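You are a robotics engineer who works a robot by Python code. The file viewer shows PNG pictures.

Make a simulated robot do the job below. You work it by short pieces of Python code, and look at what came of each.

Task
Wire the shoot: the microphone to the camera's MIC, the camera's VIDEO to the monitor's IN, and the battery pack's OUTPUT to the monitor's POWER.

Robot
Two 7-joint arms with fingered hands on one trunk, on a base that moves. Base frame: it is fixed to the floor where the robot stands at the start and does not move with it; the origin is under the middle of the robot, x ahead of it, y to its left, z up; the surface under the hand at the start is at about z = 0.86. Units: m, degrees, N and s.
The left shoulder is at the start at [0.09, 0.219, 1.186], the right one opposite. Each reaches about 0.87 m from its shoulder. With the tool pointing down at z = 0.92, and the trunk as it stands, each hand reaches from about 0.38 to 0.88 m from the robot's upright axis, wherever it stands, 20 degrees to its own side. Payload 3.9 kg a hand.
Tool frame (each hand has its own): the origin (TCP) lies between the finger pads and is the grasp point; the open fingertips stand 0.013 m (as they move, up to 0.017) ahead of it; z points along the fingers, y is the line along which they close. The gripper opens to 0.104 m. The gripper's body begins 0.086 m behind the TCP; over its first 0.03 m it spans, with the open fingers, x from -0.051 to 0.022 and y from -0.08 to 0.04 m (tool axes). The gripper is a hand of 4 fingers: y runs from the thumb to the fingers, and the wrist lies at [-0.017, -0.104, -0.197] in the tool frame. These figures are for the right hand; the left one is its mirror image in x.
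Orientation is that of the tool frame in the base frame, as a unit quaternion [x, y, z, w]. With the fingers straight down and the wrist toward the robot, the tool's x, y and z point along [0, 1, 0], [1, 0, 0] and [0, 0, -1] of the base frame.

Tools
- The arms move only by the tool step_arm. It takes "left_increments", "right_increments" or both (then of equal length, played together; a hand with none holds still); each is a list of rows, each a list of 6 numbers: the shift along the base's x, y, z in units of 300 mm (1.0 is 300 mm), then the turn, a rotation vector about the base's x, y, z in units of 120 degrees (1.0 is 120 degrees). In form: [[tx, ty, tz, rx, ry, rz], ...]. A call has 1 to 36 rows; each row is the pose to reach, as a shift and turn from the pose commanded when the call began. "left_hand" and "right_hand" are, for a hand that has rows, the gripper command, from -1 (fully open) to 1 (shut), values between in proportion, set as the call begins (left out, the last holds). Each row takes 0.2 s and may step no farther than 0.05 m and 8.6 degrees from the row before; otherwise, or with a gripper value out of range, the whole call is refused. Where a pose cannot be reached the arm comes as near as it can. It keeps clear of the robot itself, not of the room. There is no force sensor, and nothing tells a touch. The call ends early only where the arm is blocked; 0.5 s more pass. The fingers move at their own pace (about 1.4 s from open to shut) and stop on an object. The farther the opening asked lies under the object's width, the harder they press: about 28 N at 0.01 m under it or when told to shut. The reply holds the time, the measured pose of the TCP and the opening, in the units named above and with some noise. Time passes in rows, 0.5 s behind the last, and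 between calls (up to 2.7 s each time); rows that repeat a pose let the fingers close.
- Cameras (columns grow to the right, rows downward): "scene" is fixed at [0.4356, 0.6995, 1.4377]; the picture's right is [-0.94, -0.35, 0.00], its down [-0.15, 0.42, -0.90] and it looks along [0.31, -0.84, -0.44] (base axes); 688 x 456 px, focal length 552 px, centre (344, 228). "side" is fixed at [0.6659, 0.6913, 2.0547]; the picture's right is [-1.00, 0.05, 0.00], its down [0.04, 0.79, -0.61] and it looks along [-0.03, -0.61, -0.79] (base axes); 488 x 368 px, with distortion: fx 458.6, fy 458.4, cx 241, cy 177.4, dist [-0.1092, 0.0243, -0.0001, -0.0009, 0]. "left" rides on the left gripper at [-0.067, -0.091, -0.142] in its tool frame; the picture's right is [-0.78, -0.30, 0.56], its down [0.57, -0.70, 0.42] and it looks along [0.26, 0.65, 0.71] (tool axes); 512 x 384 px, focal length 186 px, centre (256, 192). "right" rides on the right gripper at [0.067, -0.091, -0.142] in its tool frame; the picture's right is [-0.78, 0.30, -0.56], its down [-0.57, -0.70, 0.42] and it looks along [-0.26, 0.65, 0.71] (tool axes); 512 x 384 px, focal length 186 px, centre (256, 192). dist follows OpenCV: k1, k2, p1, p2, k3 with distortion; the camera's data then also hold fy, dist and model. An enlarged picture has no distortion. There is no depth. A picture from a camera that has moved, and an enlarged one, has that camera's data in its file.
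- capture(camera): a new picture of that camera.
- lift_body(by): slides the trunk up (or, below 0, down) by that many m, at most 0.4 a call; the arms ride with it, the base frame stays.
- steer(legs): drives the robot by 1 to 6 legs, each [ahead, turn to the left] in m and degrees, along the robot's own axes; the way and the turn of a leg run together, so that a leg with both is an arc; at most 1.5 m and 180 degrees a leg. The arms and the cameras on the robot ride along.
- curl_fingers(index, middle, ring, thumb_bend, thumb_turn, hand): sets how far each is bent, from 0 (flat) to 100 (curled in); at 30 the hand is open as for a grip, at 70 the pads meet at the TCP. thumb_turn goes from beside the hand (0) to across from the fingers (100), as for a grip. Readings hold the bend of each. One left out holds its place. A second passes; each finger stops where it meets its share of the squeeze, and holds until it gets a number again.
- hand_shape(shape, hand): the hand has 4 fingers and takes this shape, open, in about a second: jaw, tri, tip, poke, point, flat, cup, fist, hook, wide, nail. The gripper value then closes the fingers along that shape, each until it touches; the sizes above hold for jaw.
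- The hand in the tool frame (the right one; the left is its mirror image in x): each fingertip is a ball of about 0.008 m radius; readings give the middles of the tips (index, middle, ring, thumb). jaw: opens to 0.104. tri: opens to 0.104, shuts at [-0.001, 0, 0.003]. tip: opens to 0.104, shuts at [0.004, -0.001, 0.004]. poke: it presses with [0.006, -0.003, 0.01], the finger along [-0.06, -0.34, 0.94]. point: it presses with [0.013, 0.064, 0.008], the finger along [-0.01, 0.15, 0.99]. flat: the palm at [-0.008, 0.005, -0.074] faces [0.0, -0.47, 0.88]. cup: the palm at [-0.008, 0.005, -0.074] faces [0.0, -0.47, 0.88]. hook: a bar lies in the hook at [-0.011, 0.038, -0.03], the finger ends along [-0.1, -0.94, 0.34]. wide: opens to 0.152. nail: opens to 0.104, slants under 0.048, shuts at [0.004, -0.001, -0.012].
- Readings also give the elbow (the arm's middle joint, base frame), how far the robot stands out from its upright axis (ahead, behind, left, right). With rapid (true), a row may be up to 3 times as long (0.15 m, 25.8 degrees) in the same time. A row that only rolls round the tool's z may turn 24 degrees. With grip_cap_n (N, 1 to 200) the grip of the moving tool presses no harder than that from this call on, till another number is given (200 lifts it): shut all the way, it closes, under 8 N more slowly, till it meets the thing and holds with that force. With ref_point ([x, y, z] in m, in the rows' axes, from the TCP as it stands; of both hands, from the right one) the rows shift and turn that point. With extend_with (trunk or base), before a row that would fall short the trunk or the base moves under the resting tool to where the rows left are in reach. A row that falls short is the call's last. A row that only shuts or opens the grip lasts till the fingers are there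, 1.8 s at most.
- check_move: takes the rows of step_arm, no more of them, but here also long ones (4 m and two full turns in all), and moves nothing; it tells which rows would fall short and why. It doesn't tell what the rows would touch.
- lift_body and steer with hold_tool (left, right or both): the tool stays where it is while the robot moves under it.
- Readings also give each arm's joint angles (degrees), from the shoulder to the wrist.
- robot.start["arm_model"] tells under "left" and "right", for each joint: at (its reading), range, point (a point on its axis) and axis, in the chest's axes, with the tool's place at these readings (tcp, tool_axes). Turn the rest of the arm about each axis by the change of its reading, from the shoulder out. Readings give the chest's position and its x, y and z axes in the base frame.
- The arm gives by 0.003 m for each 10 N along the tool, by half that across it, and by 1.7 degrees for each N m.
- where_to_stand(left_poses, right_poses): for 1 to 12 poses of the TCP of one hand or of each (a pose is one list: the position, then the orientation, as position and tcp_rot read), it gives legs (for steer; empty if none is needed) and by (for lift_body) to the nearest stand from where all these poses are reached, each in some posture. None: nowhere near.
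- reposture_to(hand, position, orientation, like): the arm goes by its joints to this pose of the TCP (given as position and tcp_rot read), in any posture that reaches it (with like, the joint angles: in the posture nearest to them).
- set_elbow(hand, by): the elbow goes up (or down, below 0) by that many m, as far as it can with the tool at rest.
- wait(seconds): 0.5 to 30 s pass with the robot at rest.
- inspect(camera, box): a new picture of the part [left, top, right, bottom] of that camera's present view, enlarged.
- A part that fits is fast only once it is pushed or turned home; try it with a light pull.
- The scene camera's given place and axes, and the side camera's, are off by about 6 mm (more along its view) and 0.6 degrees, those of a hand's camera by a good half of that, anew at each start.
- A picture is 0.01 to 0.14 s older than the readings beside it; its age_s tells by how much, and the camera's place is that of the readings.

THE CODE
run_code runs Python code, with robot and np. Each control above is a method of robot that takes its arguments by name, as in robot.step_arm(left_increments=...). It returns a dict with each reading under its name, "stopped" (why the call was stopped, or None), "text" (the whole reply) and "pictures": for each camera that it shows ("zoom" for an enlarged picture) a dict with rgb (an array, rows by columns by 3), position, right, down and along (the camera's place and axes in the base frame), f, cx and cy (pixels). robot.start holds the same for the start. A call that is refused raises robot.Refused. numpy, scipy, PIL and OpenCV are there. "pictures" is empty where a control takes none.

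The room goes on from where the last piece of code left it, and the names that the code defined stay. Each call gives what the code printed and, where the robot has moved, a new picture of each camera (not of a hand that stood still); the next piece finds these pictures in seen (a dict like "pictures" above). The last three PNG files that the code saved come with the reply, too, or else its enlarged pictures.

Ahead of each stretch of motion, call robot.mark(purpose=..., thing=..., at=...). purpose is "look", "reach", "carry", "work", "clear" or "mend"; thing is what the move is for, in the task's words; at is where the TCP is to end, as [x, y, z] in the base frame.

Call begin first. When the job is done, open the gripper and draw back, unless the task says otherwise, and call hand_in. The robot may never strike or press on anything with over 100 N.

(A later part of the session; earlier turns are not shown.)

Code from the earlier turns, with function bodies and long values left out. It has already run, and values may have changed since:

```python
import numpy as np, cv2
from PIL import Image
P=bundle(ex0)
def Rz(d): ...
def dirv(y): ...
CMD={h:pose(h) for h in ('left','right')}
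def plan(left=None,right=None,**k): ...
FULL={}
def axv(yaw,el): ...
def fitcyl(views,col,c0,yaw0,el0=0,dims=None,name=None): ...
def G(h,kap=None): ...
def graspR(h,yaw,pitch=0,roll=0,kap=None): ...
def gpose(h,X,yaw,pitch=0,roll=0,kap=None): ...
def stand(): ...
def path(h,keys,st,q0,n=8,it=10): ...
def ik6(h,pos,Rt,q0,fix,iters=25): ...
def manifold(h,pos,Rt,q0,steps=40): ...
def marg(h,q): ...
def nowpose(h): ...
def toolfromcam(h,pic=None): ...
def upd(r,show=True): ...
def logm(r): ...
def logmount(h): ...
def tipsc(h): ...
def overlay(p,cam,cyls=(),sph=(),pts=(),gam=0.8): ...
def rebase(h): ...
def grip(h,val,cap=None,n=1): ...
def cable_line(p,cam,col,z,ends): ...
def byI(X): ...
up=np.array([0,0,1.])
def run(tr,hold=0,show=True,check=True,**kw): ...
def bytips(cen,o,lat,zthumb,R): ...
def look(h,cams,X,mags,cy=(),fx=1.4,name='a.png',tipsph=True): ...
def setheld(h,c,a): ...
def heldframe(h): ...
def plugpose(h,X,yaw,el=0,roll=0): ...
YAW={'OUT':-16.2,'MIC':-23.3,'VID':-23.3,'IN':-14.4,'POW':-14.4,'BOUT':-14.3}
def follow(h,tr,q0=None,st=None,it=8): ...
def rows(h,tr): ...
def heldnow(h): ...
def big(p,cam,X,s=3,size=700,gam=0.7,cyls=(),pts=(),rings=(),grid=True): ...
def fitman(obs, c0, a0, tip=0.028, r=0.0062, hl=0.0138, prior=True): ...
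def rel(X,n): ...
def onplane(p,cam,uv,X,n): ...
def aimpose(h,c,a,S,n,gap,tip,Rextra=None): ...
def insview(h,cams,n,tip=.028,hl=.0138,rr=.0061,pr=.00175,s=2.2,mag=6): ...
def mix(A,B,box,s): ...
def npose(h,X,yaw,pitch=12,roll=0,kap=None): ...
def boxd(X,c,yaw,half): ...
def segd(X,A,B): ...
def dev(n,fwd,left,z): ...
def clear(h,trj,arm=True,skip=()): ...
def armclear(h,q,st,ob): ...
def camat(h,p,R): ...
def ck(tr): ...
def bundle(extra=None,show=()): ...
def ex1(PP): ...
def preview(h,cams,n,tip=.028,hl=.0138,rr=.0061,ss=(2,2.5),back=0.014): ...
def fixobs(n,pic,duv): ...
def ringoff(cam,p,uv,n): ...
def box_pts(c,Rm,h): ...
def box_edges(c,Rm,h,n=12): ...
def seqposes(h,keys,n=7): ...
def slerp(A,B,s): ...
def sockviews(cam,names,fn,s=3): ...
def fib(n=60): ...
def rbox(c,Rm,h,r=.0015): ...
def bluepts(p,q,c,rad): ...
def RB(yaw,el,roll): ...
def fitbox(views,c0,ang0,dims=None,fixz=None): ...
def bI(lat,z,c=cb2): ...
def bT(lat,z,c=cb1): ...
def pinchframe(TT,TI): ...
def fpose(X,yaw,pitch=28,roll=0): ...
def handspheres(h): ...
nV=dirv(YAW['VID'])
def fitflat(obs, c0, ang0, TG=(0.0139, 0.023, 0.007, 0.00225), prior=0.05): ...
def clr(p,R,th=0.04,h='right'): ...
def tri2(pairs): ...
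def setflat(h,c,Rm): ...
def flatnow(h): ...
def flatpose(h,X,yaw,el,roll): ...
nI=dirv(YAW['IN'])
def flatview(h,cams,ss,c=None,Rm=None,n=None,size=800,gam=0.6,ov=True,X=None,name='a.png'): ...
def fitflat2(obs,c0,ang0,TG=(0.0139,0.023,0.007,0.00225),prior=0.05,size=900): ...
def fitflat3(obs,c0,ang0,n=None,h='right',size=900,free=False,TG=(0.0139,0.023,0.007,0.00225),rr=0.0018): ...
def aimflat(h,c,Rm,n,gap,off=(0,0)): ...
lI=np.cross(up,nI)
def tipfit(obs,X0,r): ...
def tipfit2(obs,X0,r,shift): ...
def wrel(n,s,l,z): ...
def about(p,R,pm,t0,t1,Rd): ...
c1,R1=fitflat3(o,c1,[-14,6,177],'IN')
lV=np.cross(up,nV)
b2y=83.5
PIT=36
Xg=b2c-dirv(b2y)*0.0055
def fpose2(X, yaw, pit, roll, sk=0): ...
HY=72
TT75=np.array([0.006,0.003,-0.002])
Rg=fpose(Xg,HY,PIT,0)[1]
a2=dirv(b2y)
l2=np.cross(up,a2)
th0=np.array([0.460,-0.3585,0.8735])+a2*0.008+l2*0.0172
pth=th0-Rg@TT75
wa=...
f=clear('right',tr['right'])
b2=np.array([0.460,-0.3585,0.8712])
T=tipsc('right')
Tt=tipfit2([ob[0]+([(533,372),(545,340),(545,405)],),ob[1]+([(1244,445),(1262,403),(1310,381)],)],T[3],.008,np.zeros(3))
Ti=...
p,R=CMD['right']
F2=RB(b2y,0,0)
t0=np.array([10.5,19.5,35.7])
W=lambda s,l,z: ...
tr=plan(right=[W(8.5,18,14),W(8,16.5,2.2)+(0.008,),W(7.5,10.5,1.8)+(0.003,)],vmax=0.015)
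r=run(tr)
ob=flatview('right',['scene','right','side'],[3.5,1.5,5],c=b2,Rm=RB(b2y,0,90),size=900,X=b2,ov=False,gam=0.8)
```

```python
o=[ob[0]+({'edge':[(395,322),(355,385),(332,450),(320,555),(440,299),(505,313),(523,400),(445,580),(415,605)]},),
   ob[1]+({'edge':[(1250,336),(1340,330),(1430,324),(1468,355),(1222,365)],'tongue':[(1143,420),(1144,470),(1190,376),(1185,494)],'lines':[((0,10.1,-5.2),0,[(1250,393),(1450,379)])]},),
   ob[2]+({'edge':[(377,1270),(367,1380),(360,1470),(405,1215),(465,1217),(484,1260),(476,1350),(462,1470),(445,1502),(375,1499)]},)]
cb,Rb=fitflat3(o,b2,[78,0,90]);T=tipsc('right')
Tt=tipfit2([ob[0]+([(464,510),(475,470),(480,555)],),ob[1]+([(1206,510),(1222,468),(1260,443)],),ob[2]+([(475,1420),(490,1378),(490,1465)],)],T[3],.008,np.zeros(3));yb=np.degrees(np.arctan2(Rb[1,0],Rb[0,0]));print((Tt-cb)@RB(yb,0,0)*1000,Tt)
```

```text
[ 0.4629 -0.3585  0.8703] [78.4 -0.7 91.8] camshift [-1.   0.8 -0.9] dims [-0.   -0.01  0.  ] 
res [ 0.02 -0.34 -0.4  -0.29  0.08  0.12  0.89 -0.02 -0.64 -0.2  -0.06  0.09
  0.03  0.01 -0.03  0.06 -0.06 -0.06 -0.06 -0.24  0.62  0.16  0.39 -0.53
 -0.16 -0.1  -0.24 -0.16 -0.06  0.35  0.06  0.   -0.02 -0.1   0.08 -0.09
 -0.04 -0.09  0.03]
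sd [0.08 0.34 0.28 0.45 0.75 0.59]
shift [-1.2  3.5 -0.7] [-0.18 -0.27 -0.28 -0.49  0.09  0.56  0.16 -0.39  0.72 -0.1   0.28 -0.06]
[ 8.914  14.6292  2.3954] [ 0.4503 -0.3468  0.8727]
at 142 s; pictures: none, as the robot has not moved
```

```python
p,R=CMD['right'];F2=RB(78.4,0,0)
r=run({'right':[(p+F2@np.array(d)*1e-3,R) for d in ((2,0,0),(2.3,-2.3,0),(2,-4.5,0))]})
ob=flatview('right',['scene','right','side'],[3.5,1.5,5],c=b2,Rm=RB(b2y,0,90),size=900,X=b2,ov=False,gam=0.8)
```

```text
NOTE ["right joints allow a turn about the tool's z of: [340.0, -130.0]"]
t 143.5 right [ 0.4541 -0.354   0.8691] err mm [ 0.6 -0.6  0.2] deg [-0.2 -0.1 -0.4] open 0.0298 q [-32.6, 57.8, 0.1, 126.8, -132.0, 21.6, -136.0] chest z 1.2017
at 143 s; pictures: scene, right, side, a.png
```

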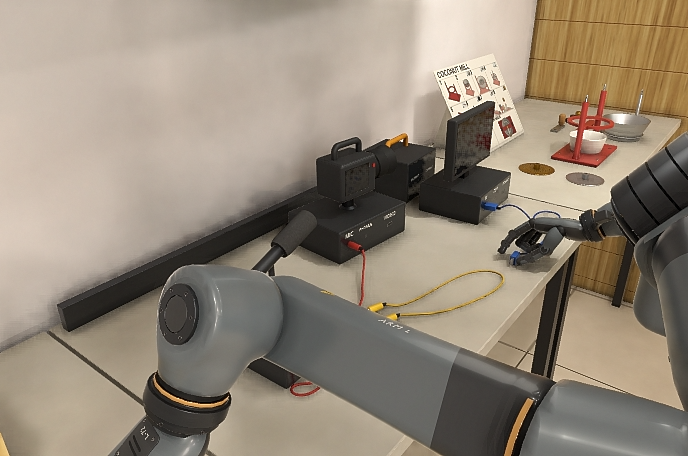

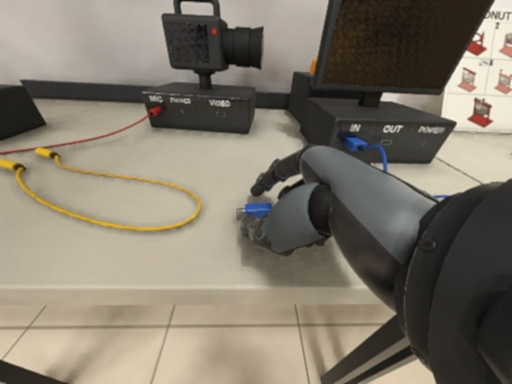

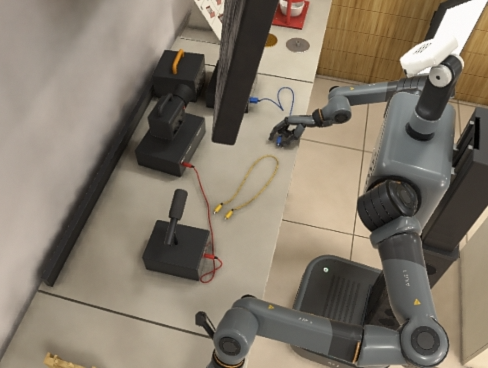

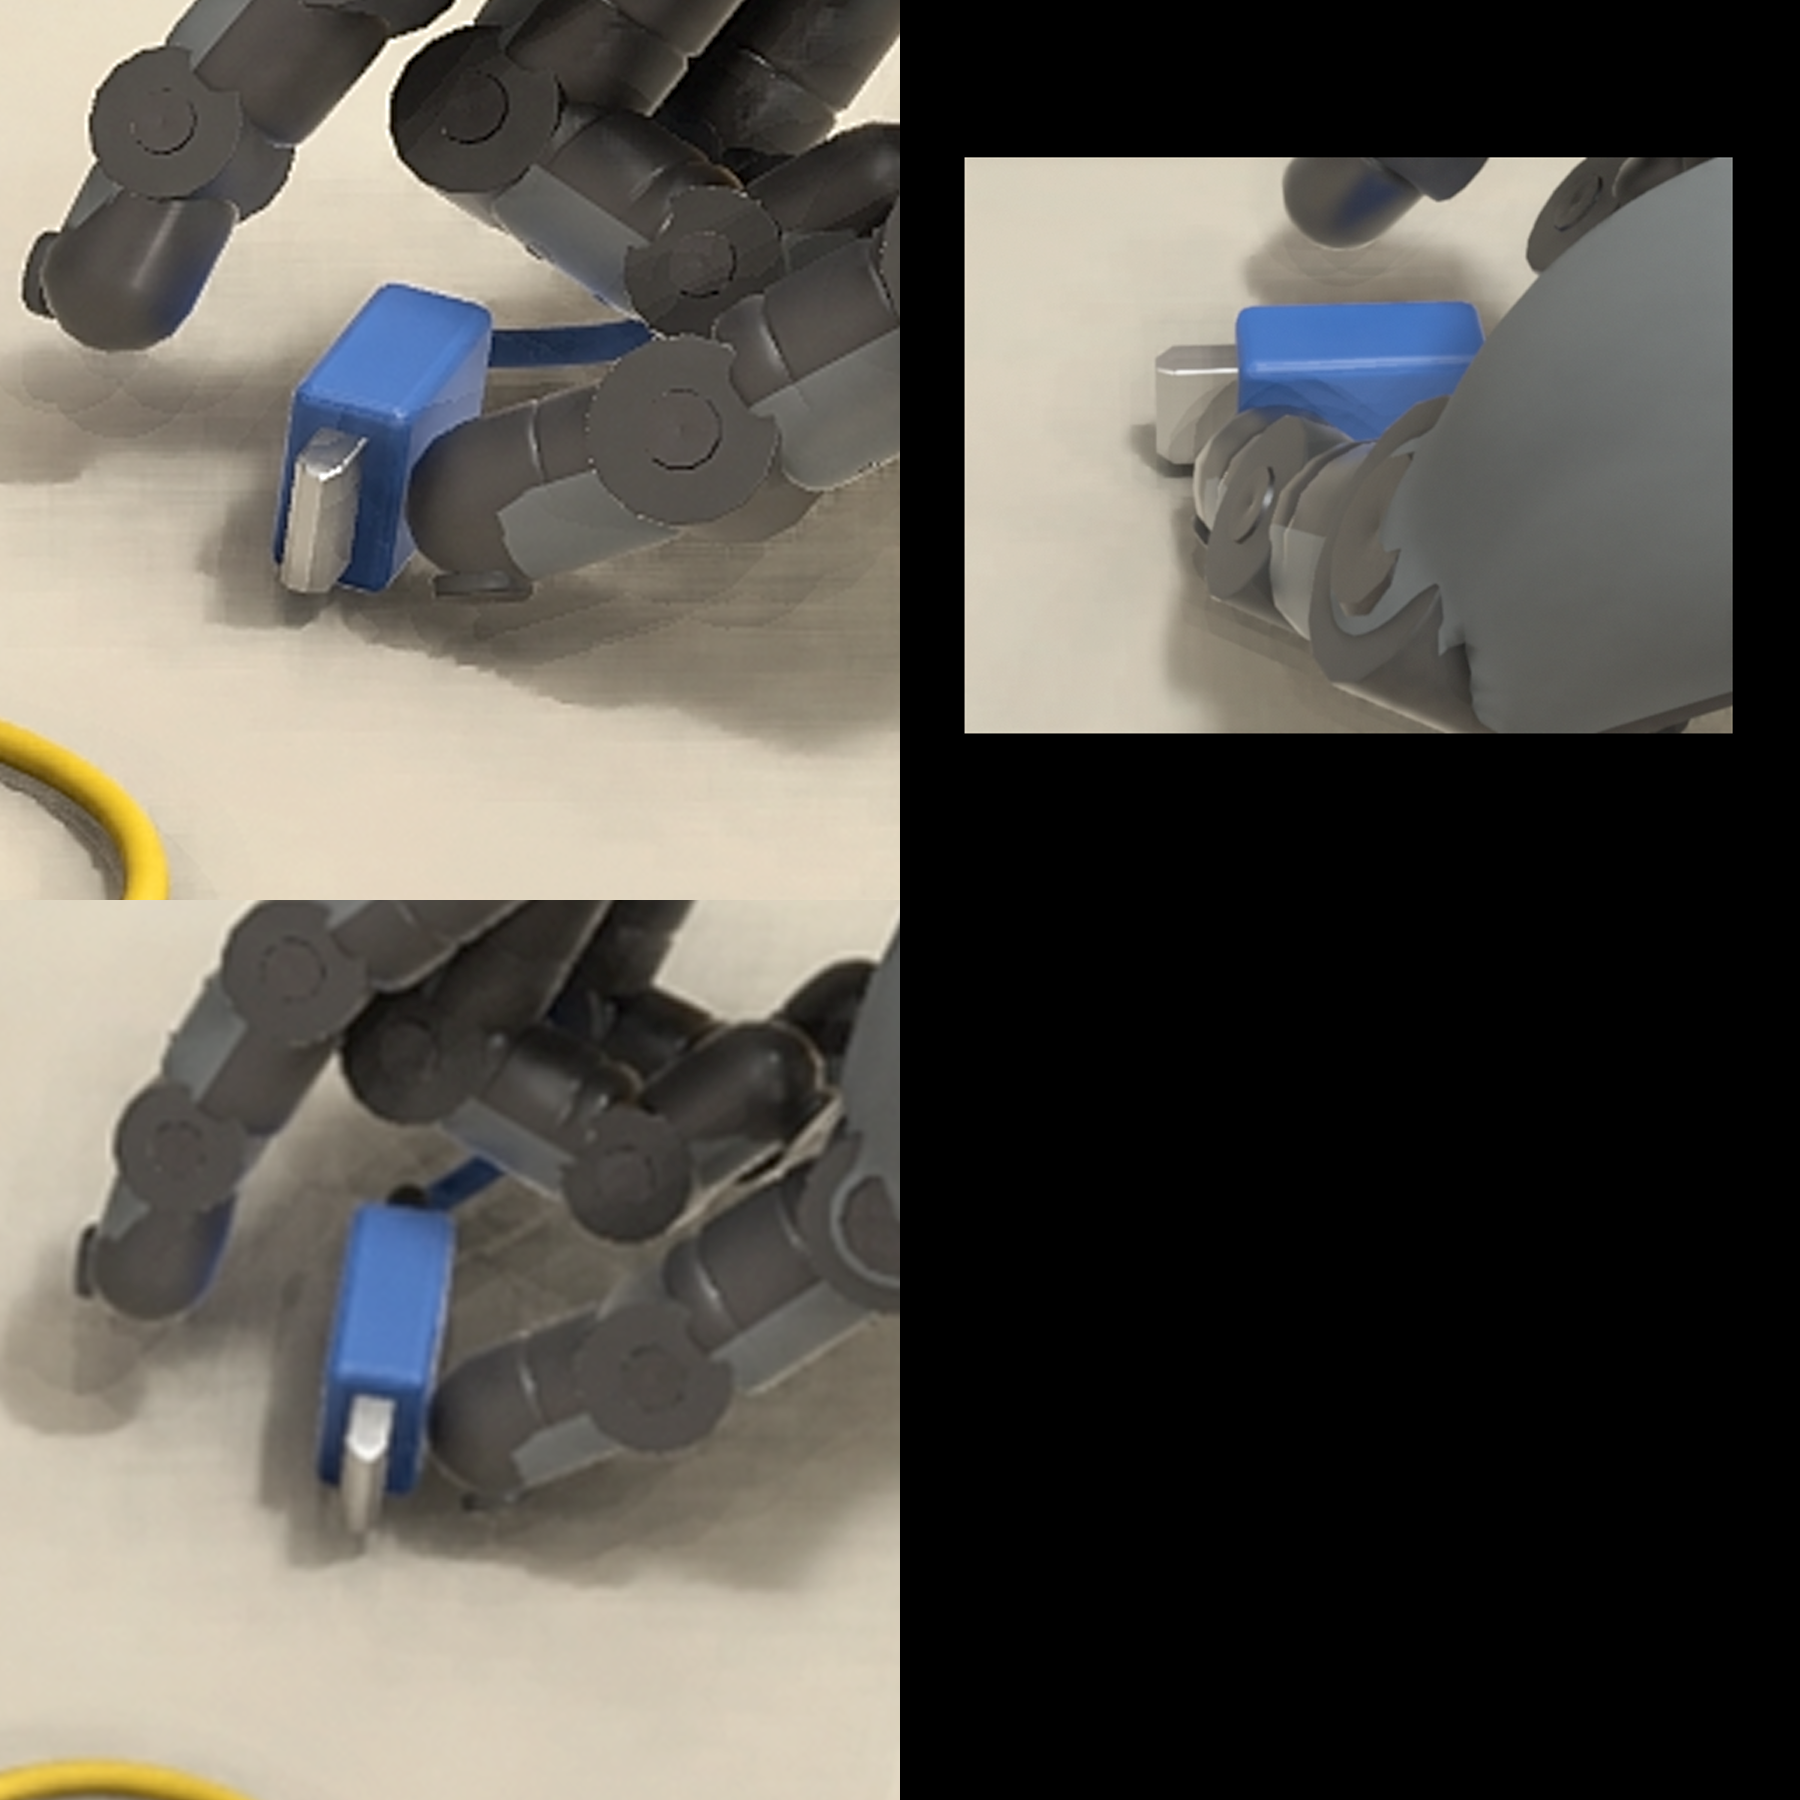

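```python
o=[ob[0]+({'edge':[(362,303),(310,367),(289,430),(276,530),(410,286),(472,300),(490,360),(398,572),(365,591)]},),
   ob[1]+({'edge':[(1265,307),(1360,304),(1450,301),(1480,325),(1237,335)],'tongue':[(1156,390),(1157,440),(1205,346),(1185,464)],'lines':[((0,10.1,-5.2),0,[(1265,365),(1460,359)])]},),
   ob[2]+({'edge':[(345,1260),(328,1370),(319,1460),(378,1205),(435,1209),(454,1250),(440,1340),(420,1465),(400,1495),(335,1490)]},)]
cb,Rb=fitflat3(o,cb,[74,0,90]);T=tipsc('right')
Tt=tipfit2([ob[0]+([(408,505),(420,465),(425,550)],),ob[1]+([(1194,480),(1210,438),(1250,413)],),ob[2]+([(428,1425),(445,1383),(445,1472)],)],T[3],.008,np.zeros(3));yb=np.degrees(np.arctan2(Rb[1,0],Rb[0,0]));F2=RB(yb,0,0);t0=(Tt-cb)@F2*1000;print(t0)
p,R=CMD['right'];pm=toolfromcam('right')[0]
dy=min(yb+0.5,75.5)-HY
w1=about(p,R,pm,Tt,Tt+F2@np.array([-3,1.2,0])*1e-3,Rz(dy*0.3));w2=about(p,R,pm,Tt,Tt+F2@np.array([-5.0-t0[0],0.8,0.2])*1e-3,Rz(dy))
tr=plan(right=[w1,w2],vmax=0.006);print(ck(tr),follow('right',tr['right'])[-1][0].round())
```

```text
[ 0.4669 -0.3599  0.8705] [76.3 -0.5 90.6] camshift [-1.2  2.4  0.1] dims [0.   0.   0.01] 
res [ 0.09  0.05 -0.44 -0.41  0.11  0.31  0.89  0.33 -0.47 -0.09 -0.06 -0.01
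 -0.05 -0.07 -0.02  0.02 -0.02 -0.03 -0.15 -0.13  0.51  0.22  0.4  -0.45
 -0.06  0.07 -0.46 -0.27  0.11  0.52  0.08 -0.03  0.   -0.12  0.24  0.01
  0.    0.01  0.07]
sd [0.08 0.34 0.28 0.46 0.74 0.59]
shift [-0.2  3.2 -1.4] [-0.21 -0.35 -0.41 -0.61  0.13  0.7   0.31 -0.53  0.89 -0.01  0.26 -0.12]
[ 9.8731 14.0837  1.6181]
['every row is in reach'] [ -30.   73.   -4.  123. -124.   11. -133.]
at 143 s; pictures: scene, side
```

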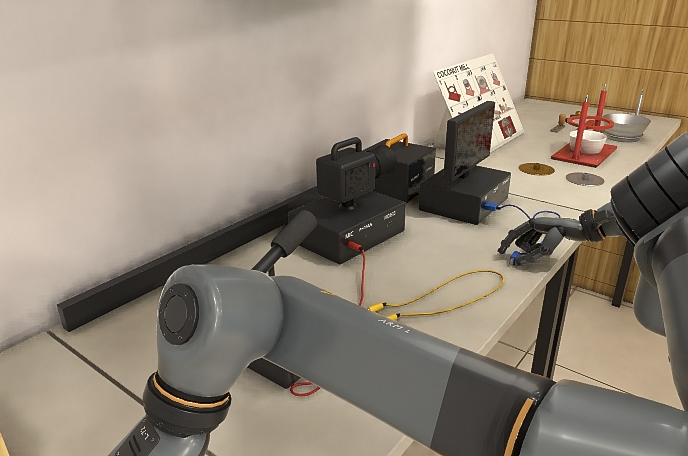

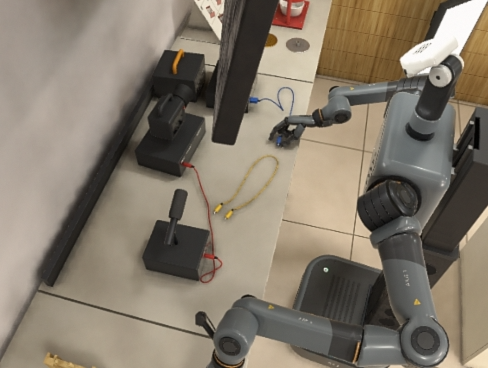

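```python
r=run(tr)
r=robot.curl_fingers(index=70,thumb_bend=76,hand='right');upd(r,False);print(r['right_fingertips'],r['right_bend'],r['right_opening'])
ob=flatview('right',['scene','right','side'],[3.5,1.5,5],c=cb,Rm=Rb,size=900,X=cb,ov=False,gam=0.8)
```

```text
NOTE ["right joints allow a turn about the tool's z of: [360.0, -120.0]"]
t 145.0 right [ 0.4491 -0.3684  0.869 ] err mm [-0.6 -0.7 -0.1] deg [-0.2  0.1 -0.5] open 0.0298 q [-31.7, 69.6, -2.3, 123.1, -120.9, 13.2, -139.2] chest z 1.2014
[[0.0093, 0.0212, 0.0072], [-0.0108, -0.003, -0.0465], [-0.0295, -0.0074, -0.0544], [0.0064, -0.0011, 0.0003]] [56.0, 93.0, 95.0, 75.0, 99.0] 0.0093
at 146 s; pictures: scene, right, side, a.png
```

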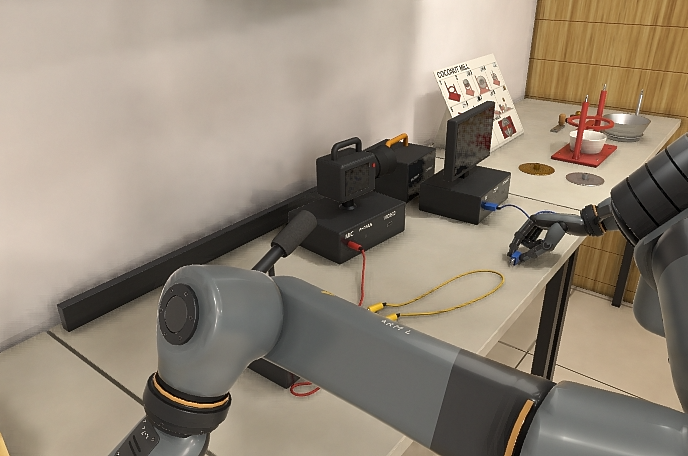

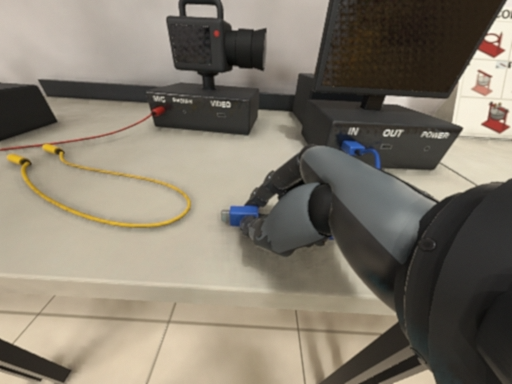

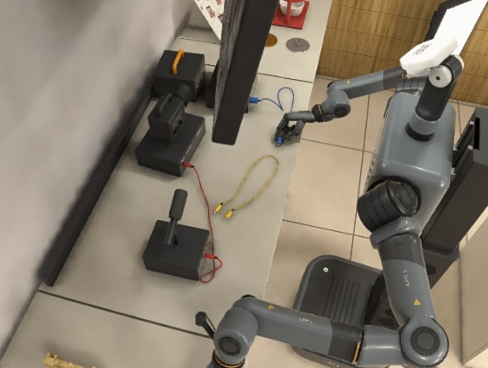

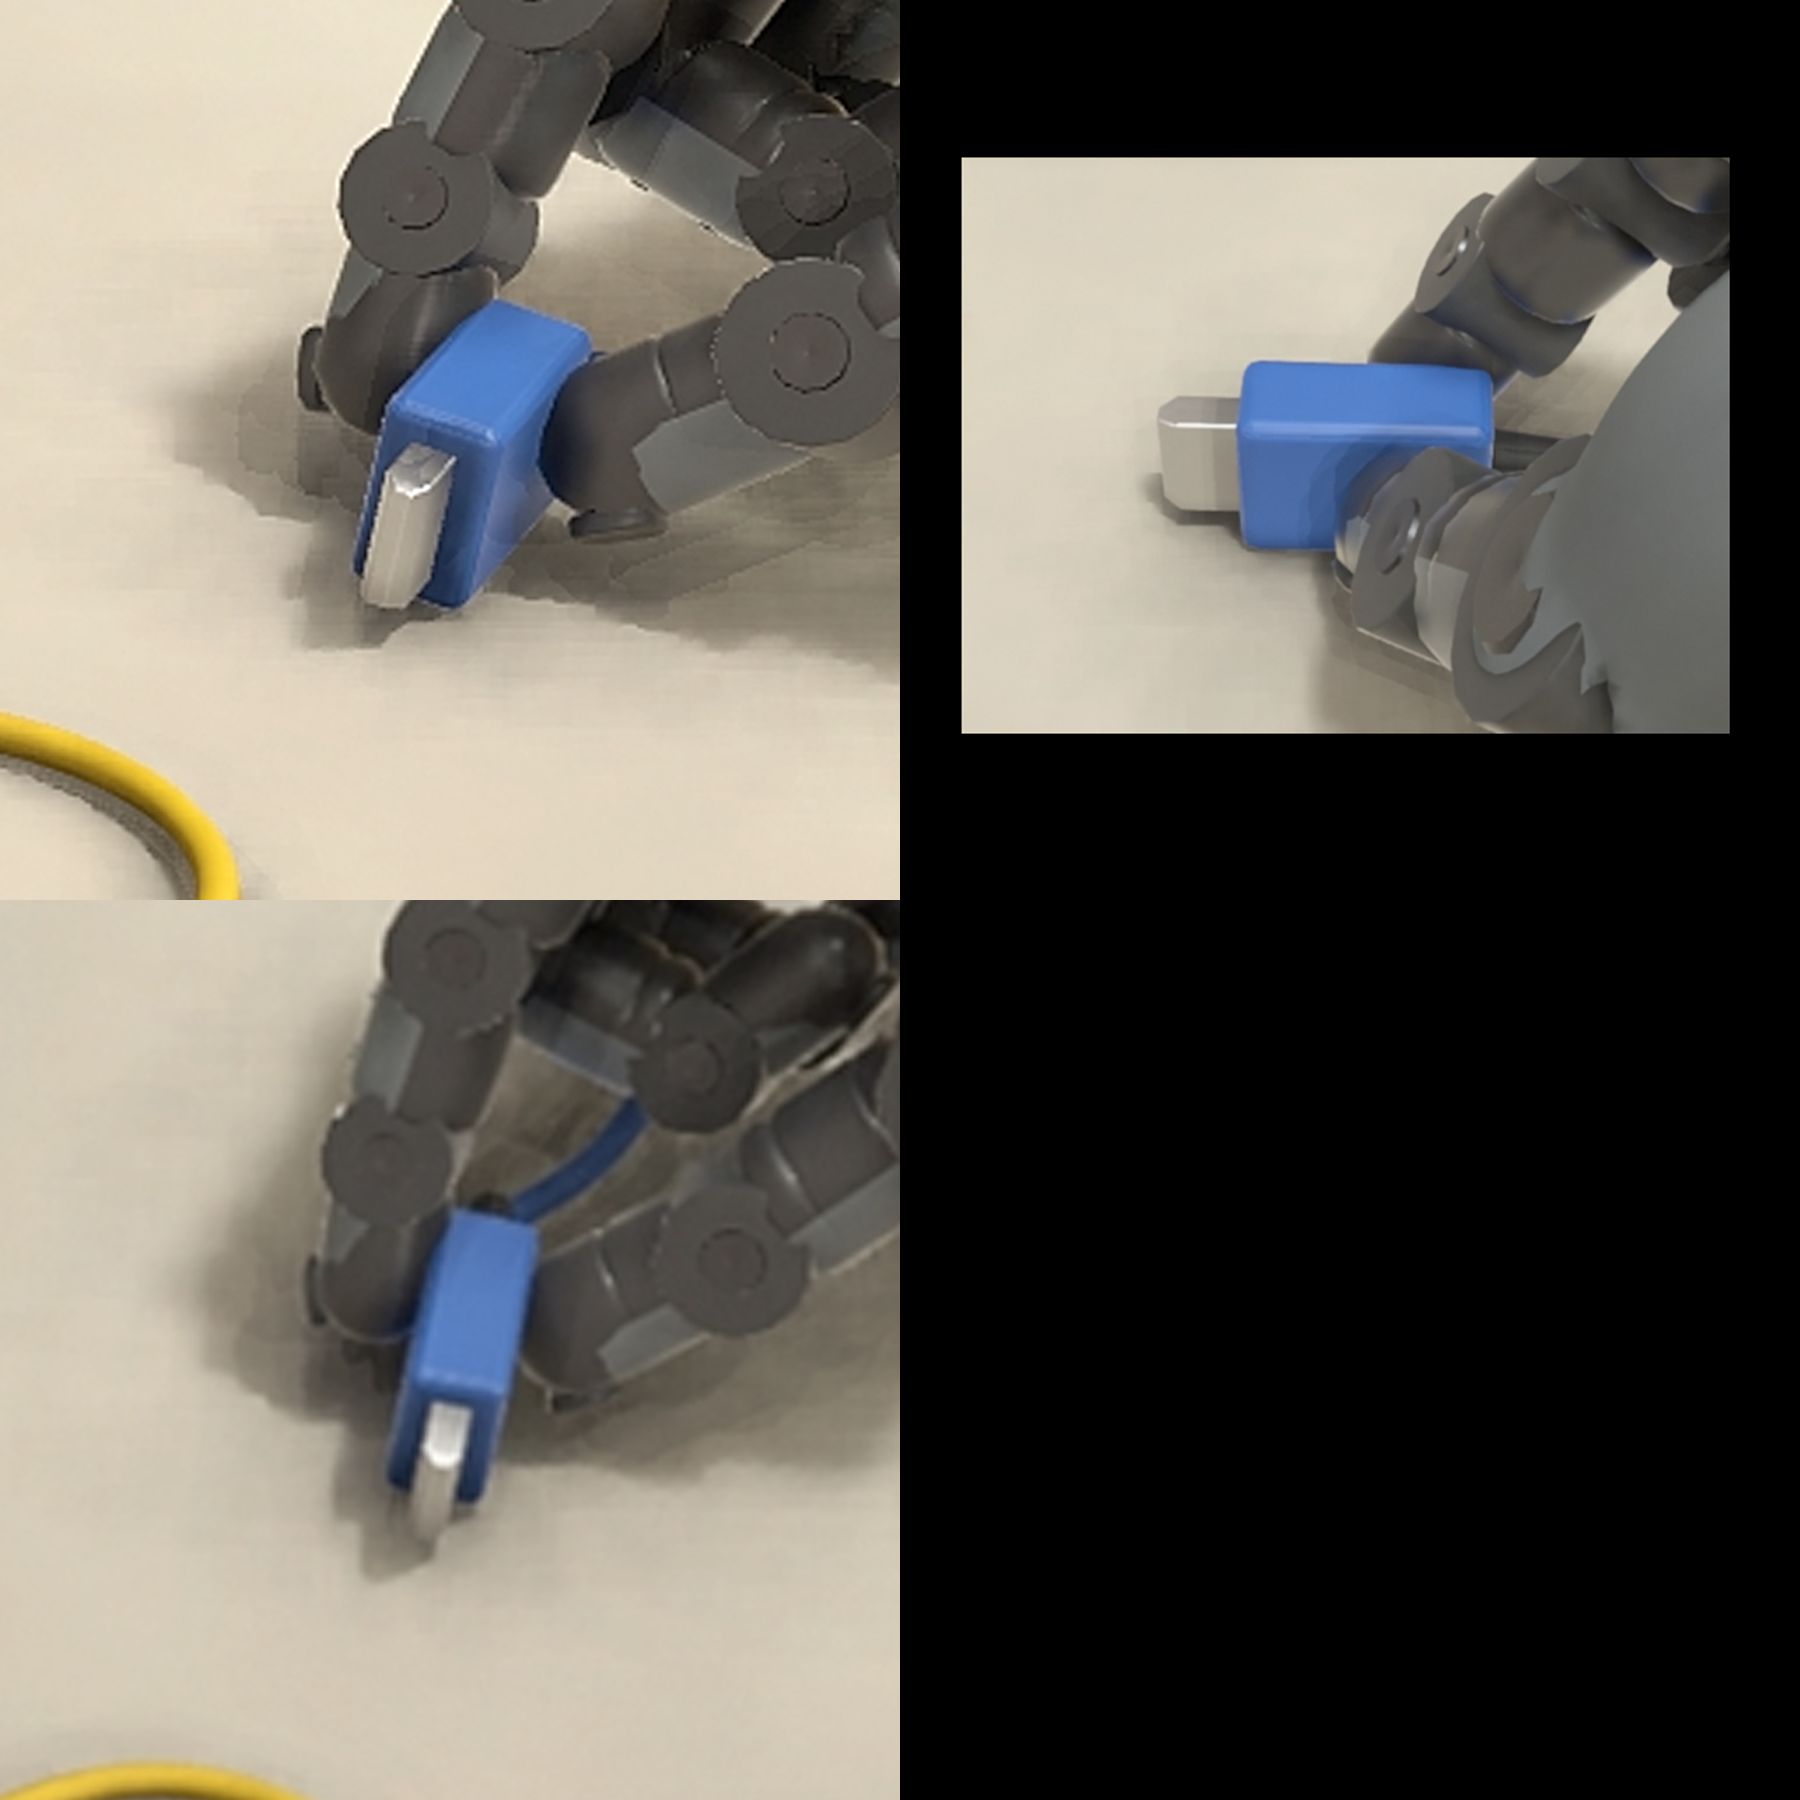

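```python
o=[ob[0]+({'edge':[(470,322),(410,385),(380,440),(357,545),(520,304),(570,321),(530,540),(485,585),(445,606)]},),
   ob[1]+({'edge':[(1270,361),(1360,363),(1470,368),(1493,400),(1241,395),(1241,520),(1270,548),(1320,549)],'tongue':[(1159,440),(1162,485),(1205,397),(1205,511)],'lines':[((0,10.1,-5.2),0,[(1265,425),(1470,429)])]},),
   ob[2]+({'edge':[(438,1250),(410,1370),(390,1460),(475,1211),(520,1218),(537,1260),(515,1370),(492,1475),(470,1501),(403,1490)]},)]
cb,Rb=fitflat3(o,cb,[74,0,85]);setflat('right',cb,Rb)
p,R=CMD['right']
robot.mark(purpose='carry',thing='blue video plug to the camera VIDEO',at=[float(x) for x in flatpose('right',P['VID']-nV*0.045,YAW['VID'],0,180)[0]])
r=run(plan(right=[(p+up*0.03+[0.004,0,0],R,0.01)]));print(r['right_fingertips'],r['right_opening'])
ob=flatview('right',['scene','right','side'],[3.5,1.5,5],size=900,ov=False,gam=0.8)
```

```text
[ 0.4649 -0.3594  0.8705] [74.1 -0.  87. ] camshift [ 0.2  1.9 -0.5] dims [ 0. -0. -0.] 
res [-0.36 -0.33 -0.16  0.    0.39  0.37  0.49  0.17 -0.71 -0.19 -0.01 -0.08
  0.19  0.06  0.19 -0.06 -0.15 -0.12 -0.01 -0.16  0.13 -0.05 -0.32  0.12
  0.13  0.56 -0.38 -0.14 -0.21 -0.2  -0.1   0.08  0.42 -0.04  0.01  0.
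  0.02  0.19 -0.05  0.04 -0.03 -0.01]
sd [0.08 0.33 0.26 0.49 0.65 0.54]
NOTE ["right joints allow a turn about the tool's z of: [360.0, -60.0]"]
t 147.8 right [ 0.453  -0.3684  0.8998] err mm [-0.7 -0.7  0.7] deg [-0.3  0.  -0.6] open 0.0089 q [-33.5, 70.7, 3.6, 126.5, -119.4, 16.9, -137.3] chest z 1.2014
[[0.0093, 0.0212, 0.0072], [-0.0108, -0.003, -0.0465], [-0.0295, -0.0074, -0.0544], [0.0065, -0.0001, -0.0016]] 0.0089
at 148 s; pictures: scene, right, side, a.png
```

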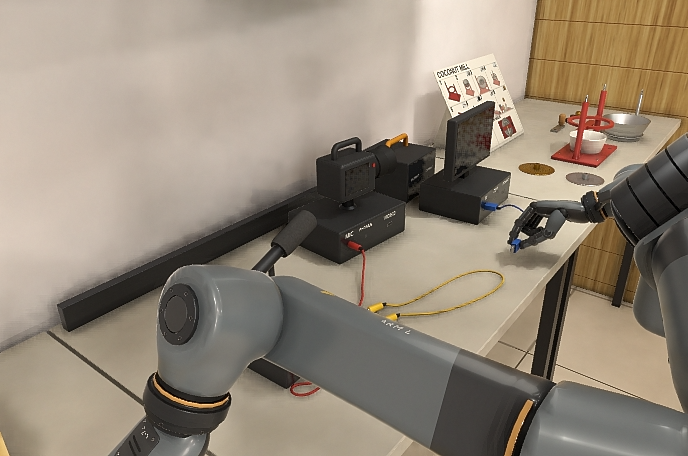

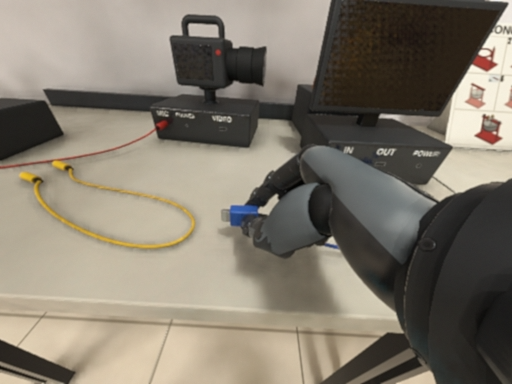

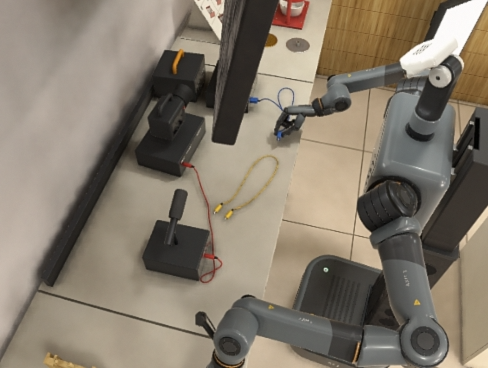

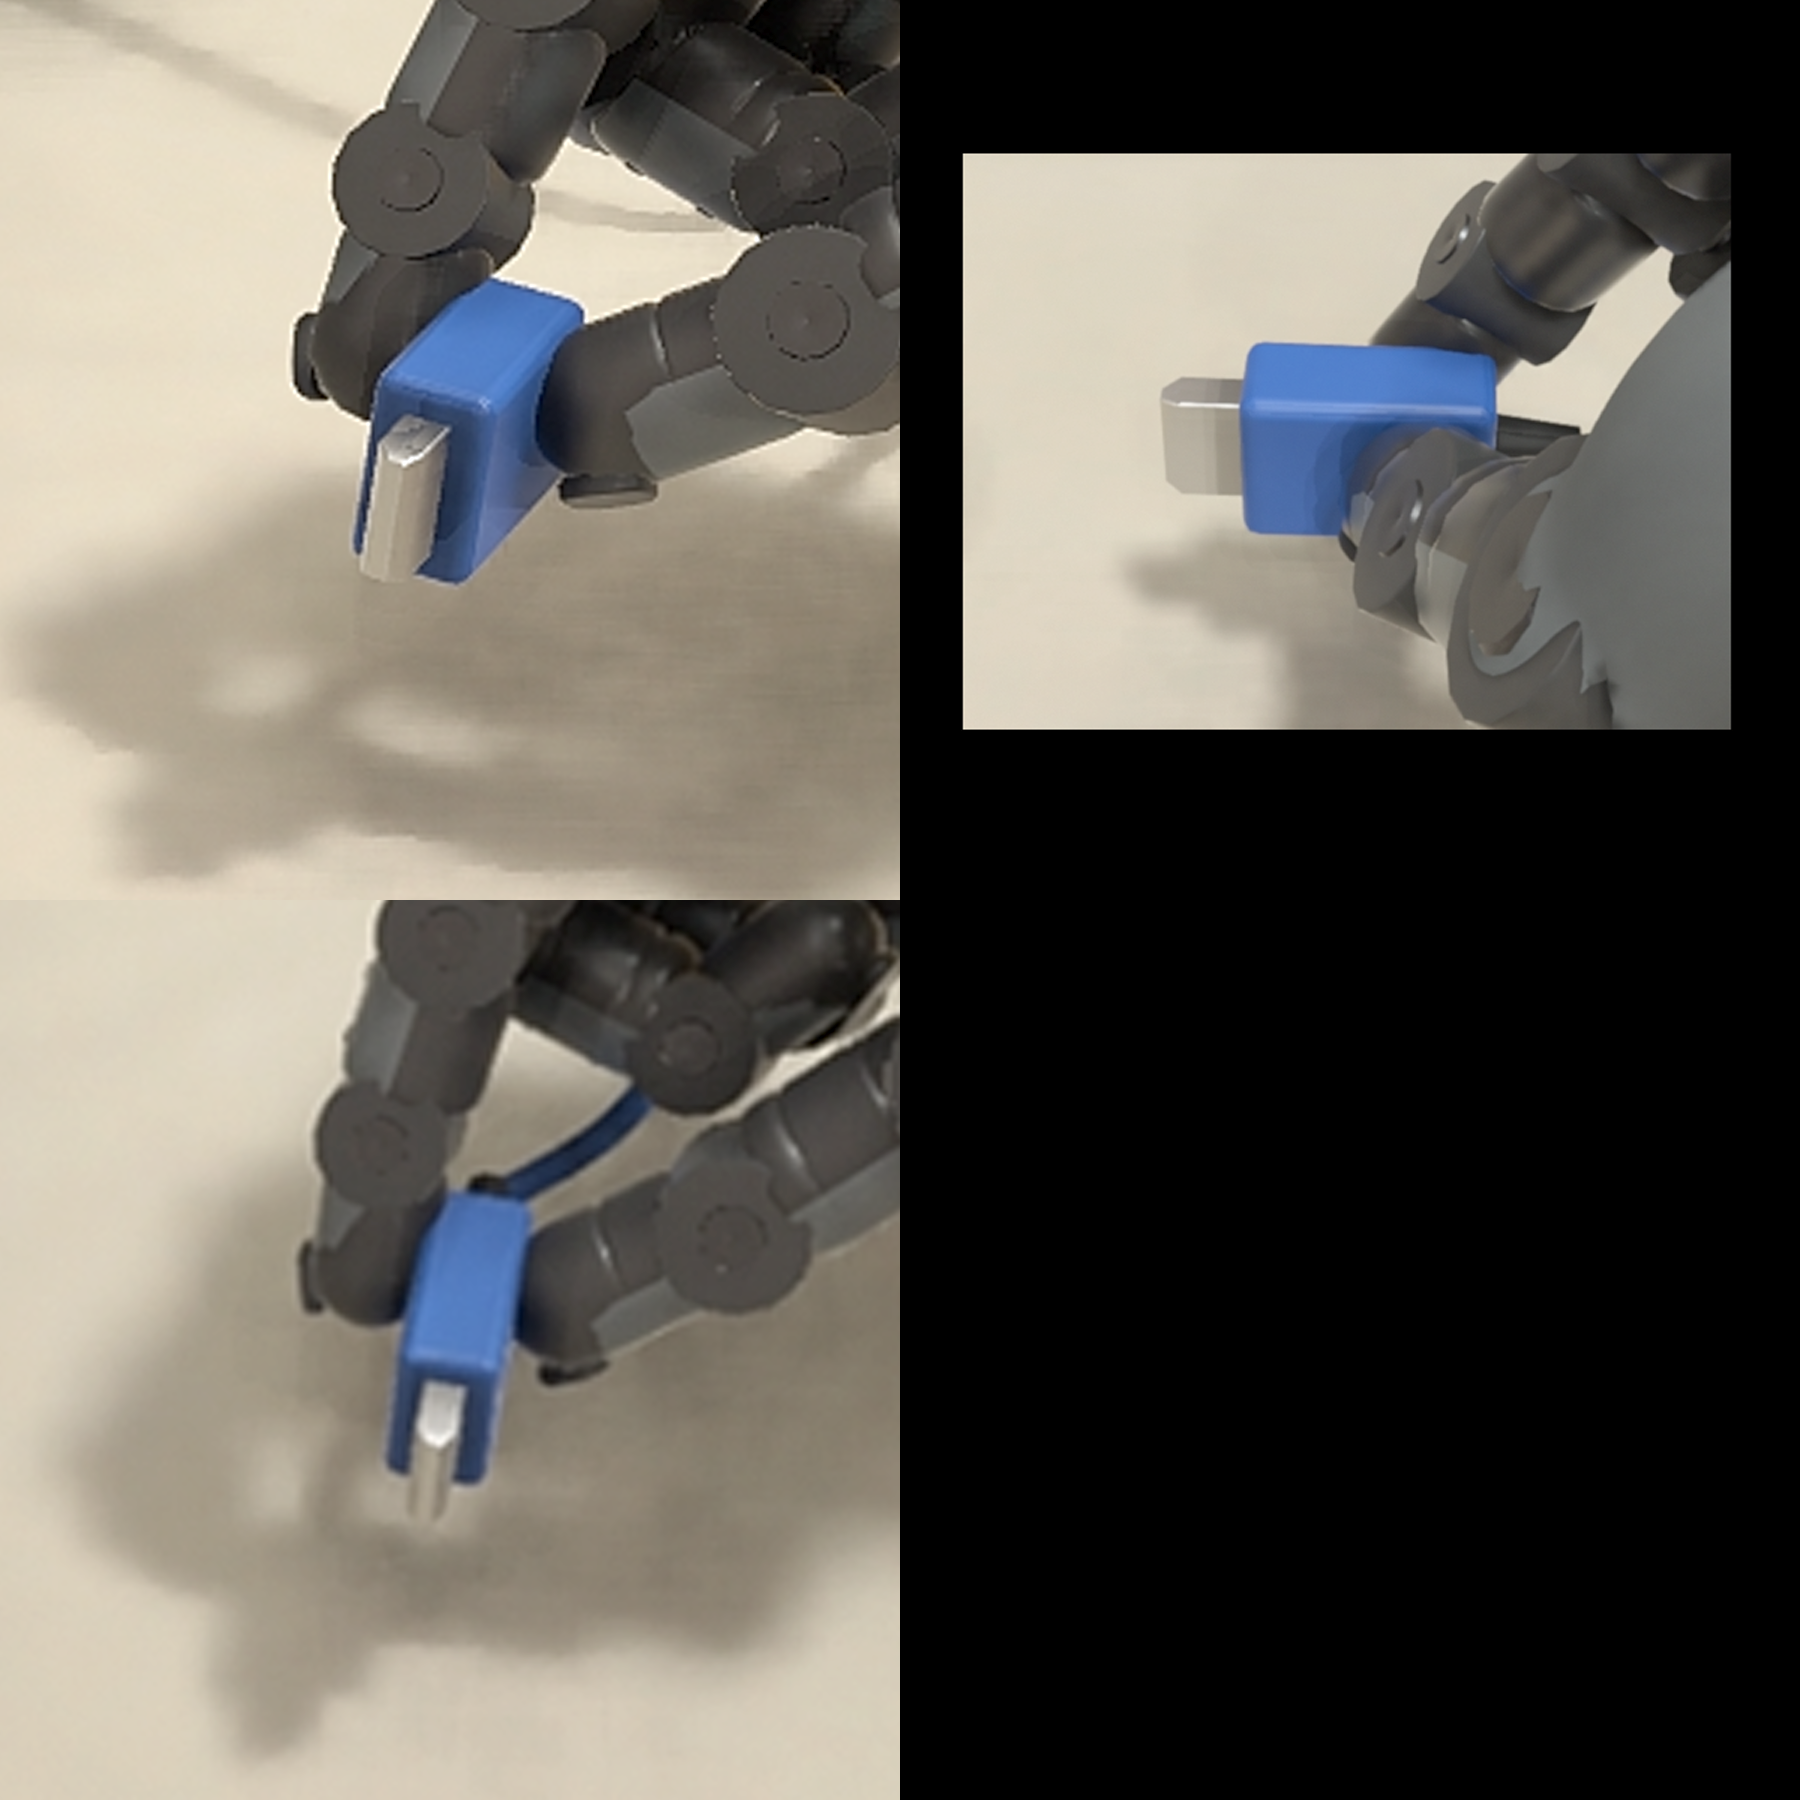

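```python
o=[ob[0]+({'edge':[(440,310),(400,355),(374,410),(354,525),(515,281),(565,295),(530,510),(485,560),(445,582)]},),
   ob[1]+({'edge':[(1275,343),(1360,346),(1470,353),(1497,390),(1243,380),(1243,505),(1275,533),(1325,534)],'tongue':[(1161,420),(1164,465),(1210,378),(1210,494)],'lines':[((0,10.1,-5.2),0,[(1270,406),(1470,412)])]},),
   ob[2]+({'edge':[(428,1235),(402,1350),(388,1445),(465,1193),(512,1199),(529,1245),(510,1360),(490,1455),(468,1484),(400,1475)]},)]
cb,Rb=fitflat3(o,flatnow('right')[0],[74,0,88]);setflat('right',cb,Rb)
for gap in (0.022,0.01,0,-0.005,-0.009):
    print(gap,clr(*flatpose('right',P['VID']-nV*(0.023+gap),YAW['VID'],0,180),0.05))
pe=flatpose('right',P['VID']-nV*0.045+lV*0.001+up*0.002,YAW['VID'],0,180)
wb=[flatpose('right',[0.54,-0.345,0.915],45,1,112),flatpose('right',[0.61,-0.33,0.915],8,0,145),flatpose('right',P['VID']-nV*0.085+lV*0.006+up*0.006,YAW['VID']+2,0,174),pe+(0.02,)]
tr=plan(right=wb,wmax=7);f=clear('right',tr['right']);print(len(tr['right']),ck(tr),f[-1][0].round())
```

```text
[ 0.4683 -0.3579  0.9004] [75.  1. 89.] camshift [-0.7  2.4  1.5] dims [ 0. -0. -0.] 
res [ 0.11 -0.15 -0.21 -0.14  0.29  0.31  0.31  0.4  -0.36 -0.13 -0.03 -0.26
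  0.17  0.22  0.06 -0.1  -0.21 -0.1  -0.11 -0.07  0.01 -0.01 -0.19 -0.02
  0.11  0.32 -0.43 -0.23 -0.12 -0.19 -0.2  -0.14  0.17 -0.02  0.01  0.05
 -0.07  0.24  0.15  0.01 -0.04 -0.04]
sd [0.08 0.33 0.25 0.5  0.64 0.55]
0.022 {'cambox': [(0.047, 6), (0.049, 5), (0.05, 4)], 'screen': [(0.009, 0), (0.03, 1), (0.052, 20)], 'table': [(0.009, 3), (0.01, 2), (0.014, 4)]}
0.01 {'cambox': [(0.035, 6), (0.037, 5), (0.038, 4)], 'screen': [(0.008, 0), (0.023, 1), (0.041, 20)], 'table': [(0.009, 3), (0.01, 2), (0.014, 4)]}
0 {'cambox': [(0.025, 6), (0.027, 5), (0.028, 4)], 'screen': [(0.006, 0), (0.019, 1), (0.032, 20)], 'table': [(0.009, 3), (0.01, 2), (0.014, 4)]}
-0.005 {'cambox': [(0.02, 6), (0.022, 5), (0.023, 4)], 'screen': [(0.006, 0), (0.018, 1), (0.028, 20)], 'table': [(0.009, 3), (0.01, 2), (0.014, 4)]}
-0.009 {'cambox': [(0.016, 6), (0.018, 5), (0.019, 4)], 'screen': [(0.006, 0), (0.017, 1), (0.025, 20)], 'table': [(0.009, 3), (0.01, 2), (0.014, 4)]}
{'cambox': (0.047, 22, 6), 'screen': (0.01, 22, 0), 'table': (0.011, 22, 3)} min joint margin 12
22 ['every row is in reach'] [ 39.  52. -40.  81. -91.  62. -34.]
at 148 s; pictures: scene, side
```

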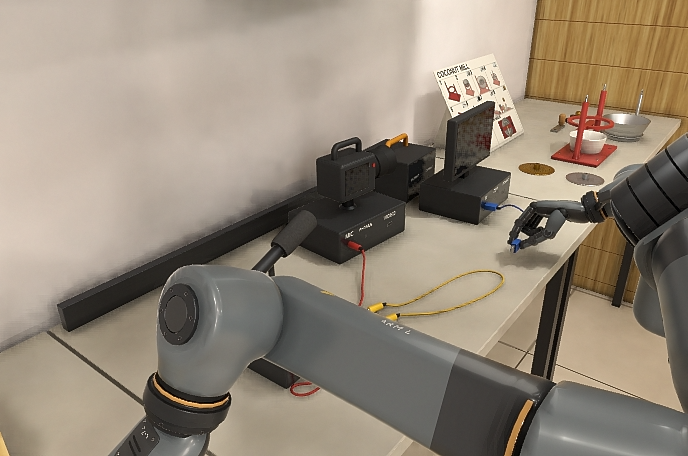

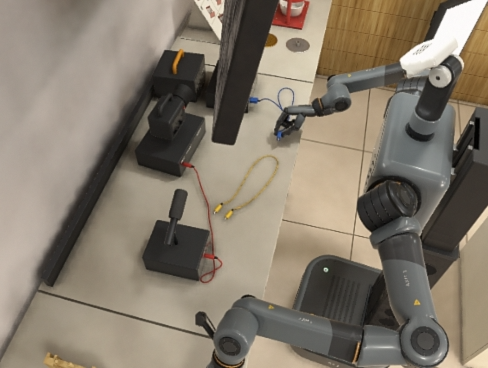

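```python
pe=flatpose('right',P['VID']-nV*0.051+lV*0.001+up*0.002,YAW['VID'],0,179)
wb=[flatpose('right',[0.54,-0.345,0.918],45,1,112),flatpose('right',[0.61,-0.328,0.918],8,0,145),flatpose('right',P['VID']-nV*0.09+lV*0.006+up*0.007,YAW['VID']+2,0,173),pe+(0.02,)]
tr=plan(right=wb,wmax=7);r=run(tr);print(r['right_fingertips'],r['right_opening'])
c,Rm=flatnow('right')
ob=flatview('right',['scene','right','side'],[3,1.6,4.5],size=900,X=c+nV*0.02,ov=False,gam=0.7)
Image.fromarray(np.clip((cv2.resize(np.asarray(FULL['right']['rgb']).astype(np.uint8),None,fx=2,fy=2)/255.)**0.6*255,0,255).astype(np.uint8)).save('b.png')
```

```text
NOTE ["right joints allow a turn about the tool's z of: [180.0, -240.0]"]
t 152.7 right [ 0.6803 -0.3453  0.9129] err mm [0.2 0.  0.4] deg [0.3 0.3 0.4] open 0.0088 q [25.9, 26.3, -6.2, 83.4, -122.3, 86.3, -39.4] chest z 1.2012
[[0.0093, 0.0212, 0.0072], [-0.0108, -0.003, -0.0465], [-0.0295, -0.0074, -0.0544], [0.0065, -0.0001, -0.0016]] 0.0088
at 153 s; pictures: scene, right, side, a.png, b.png
```

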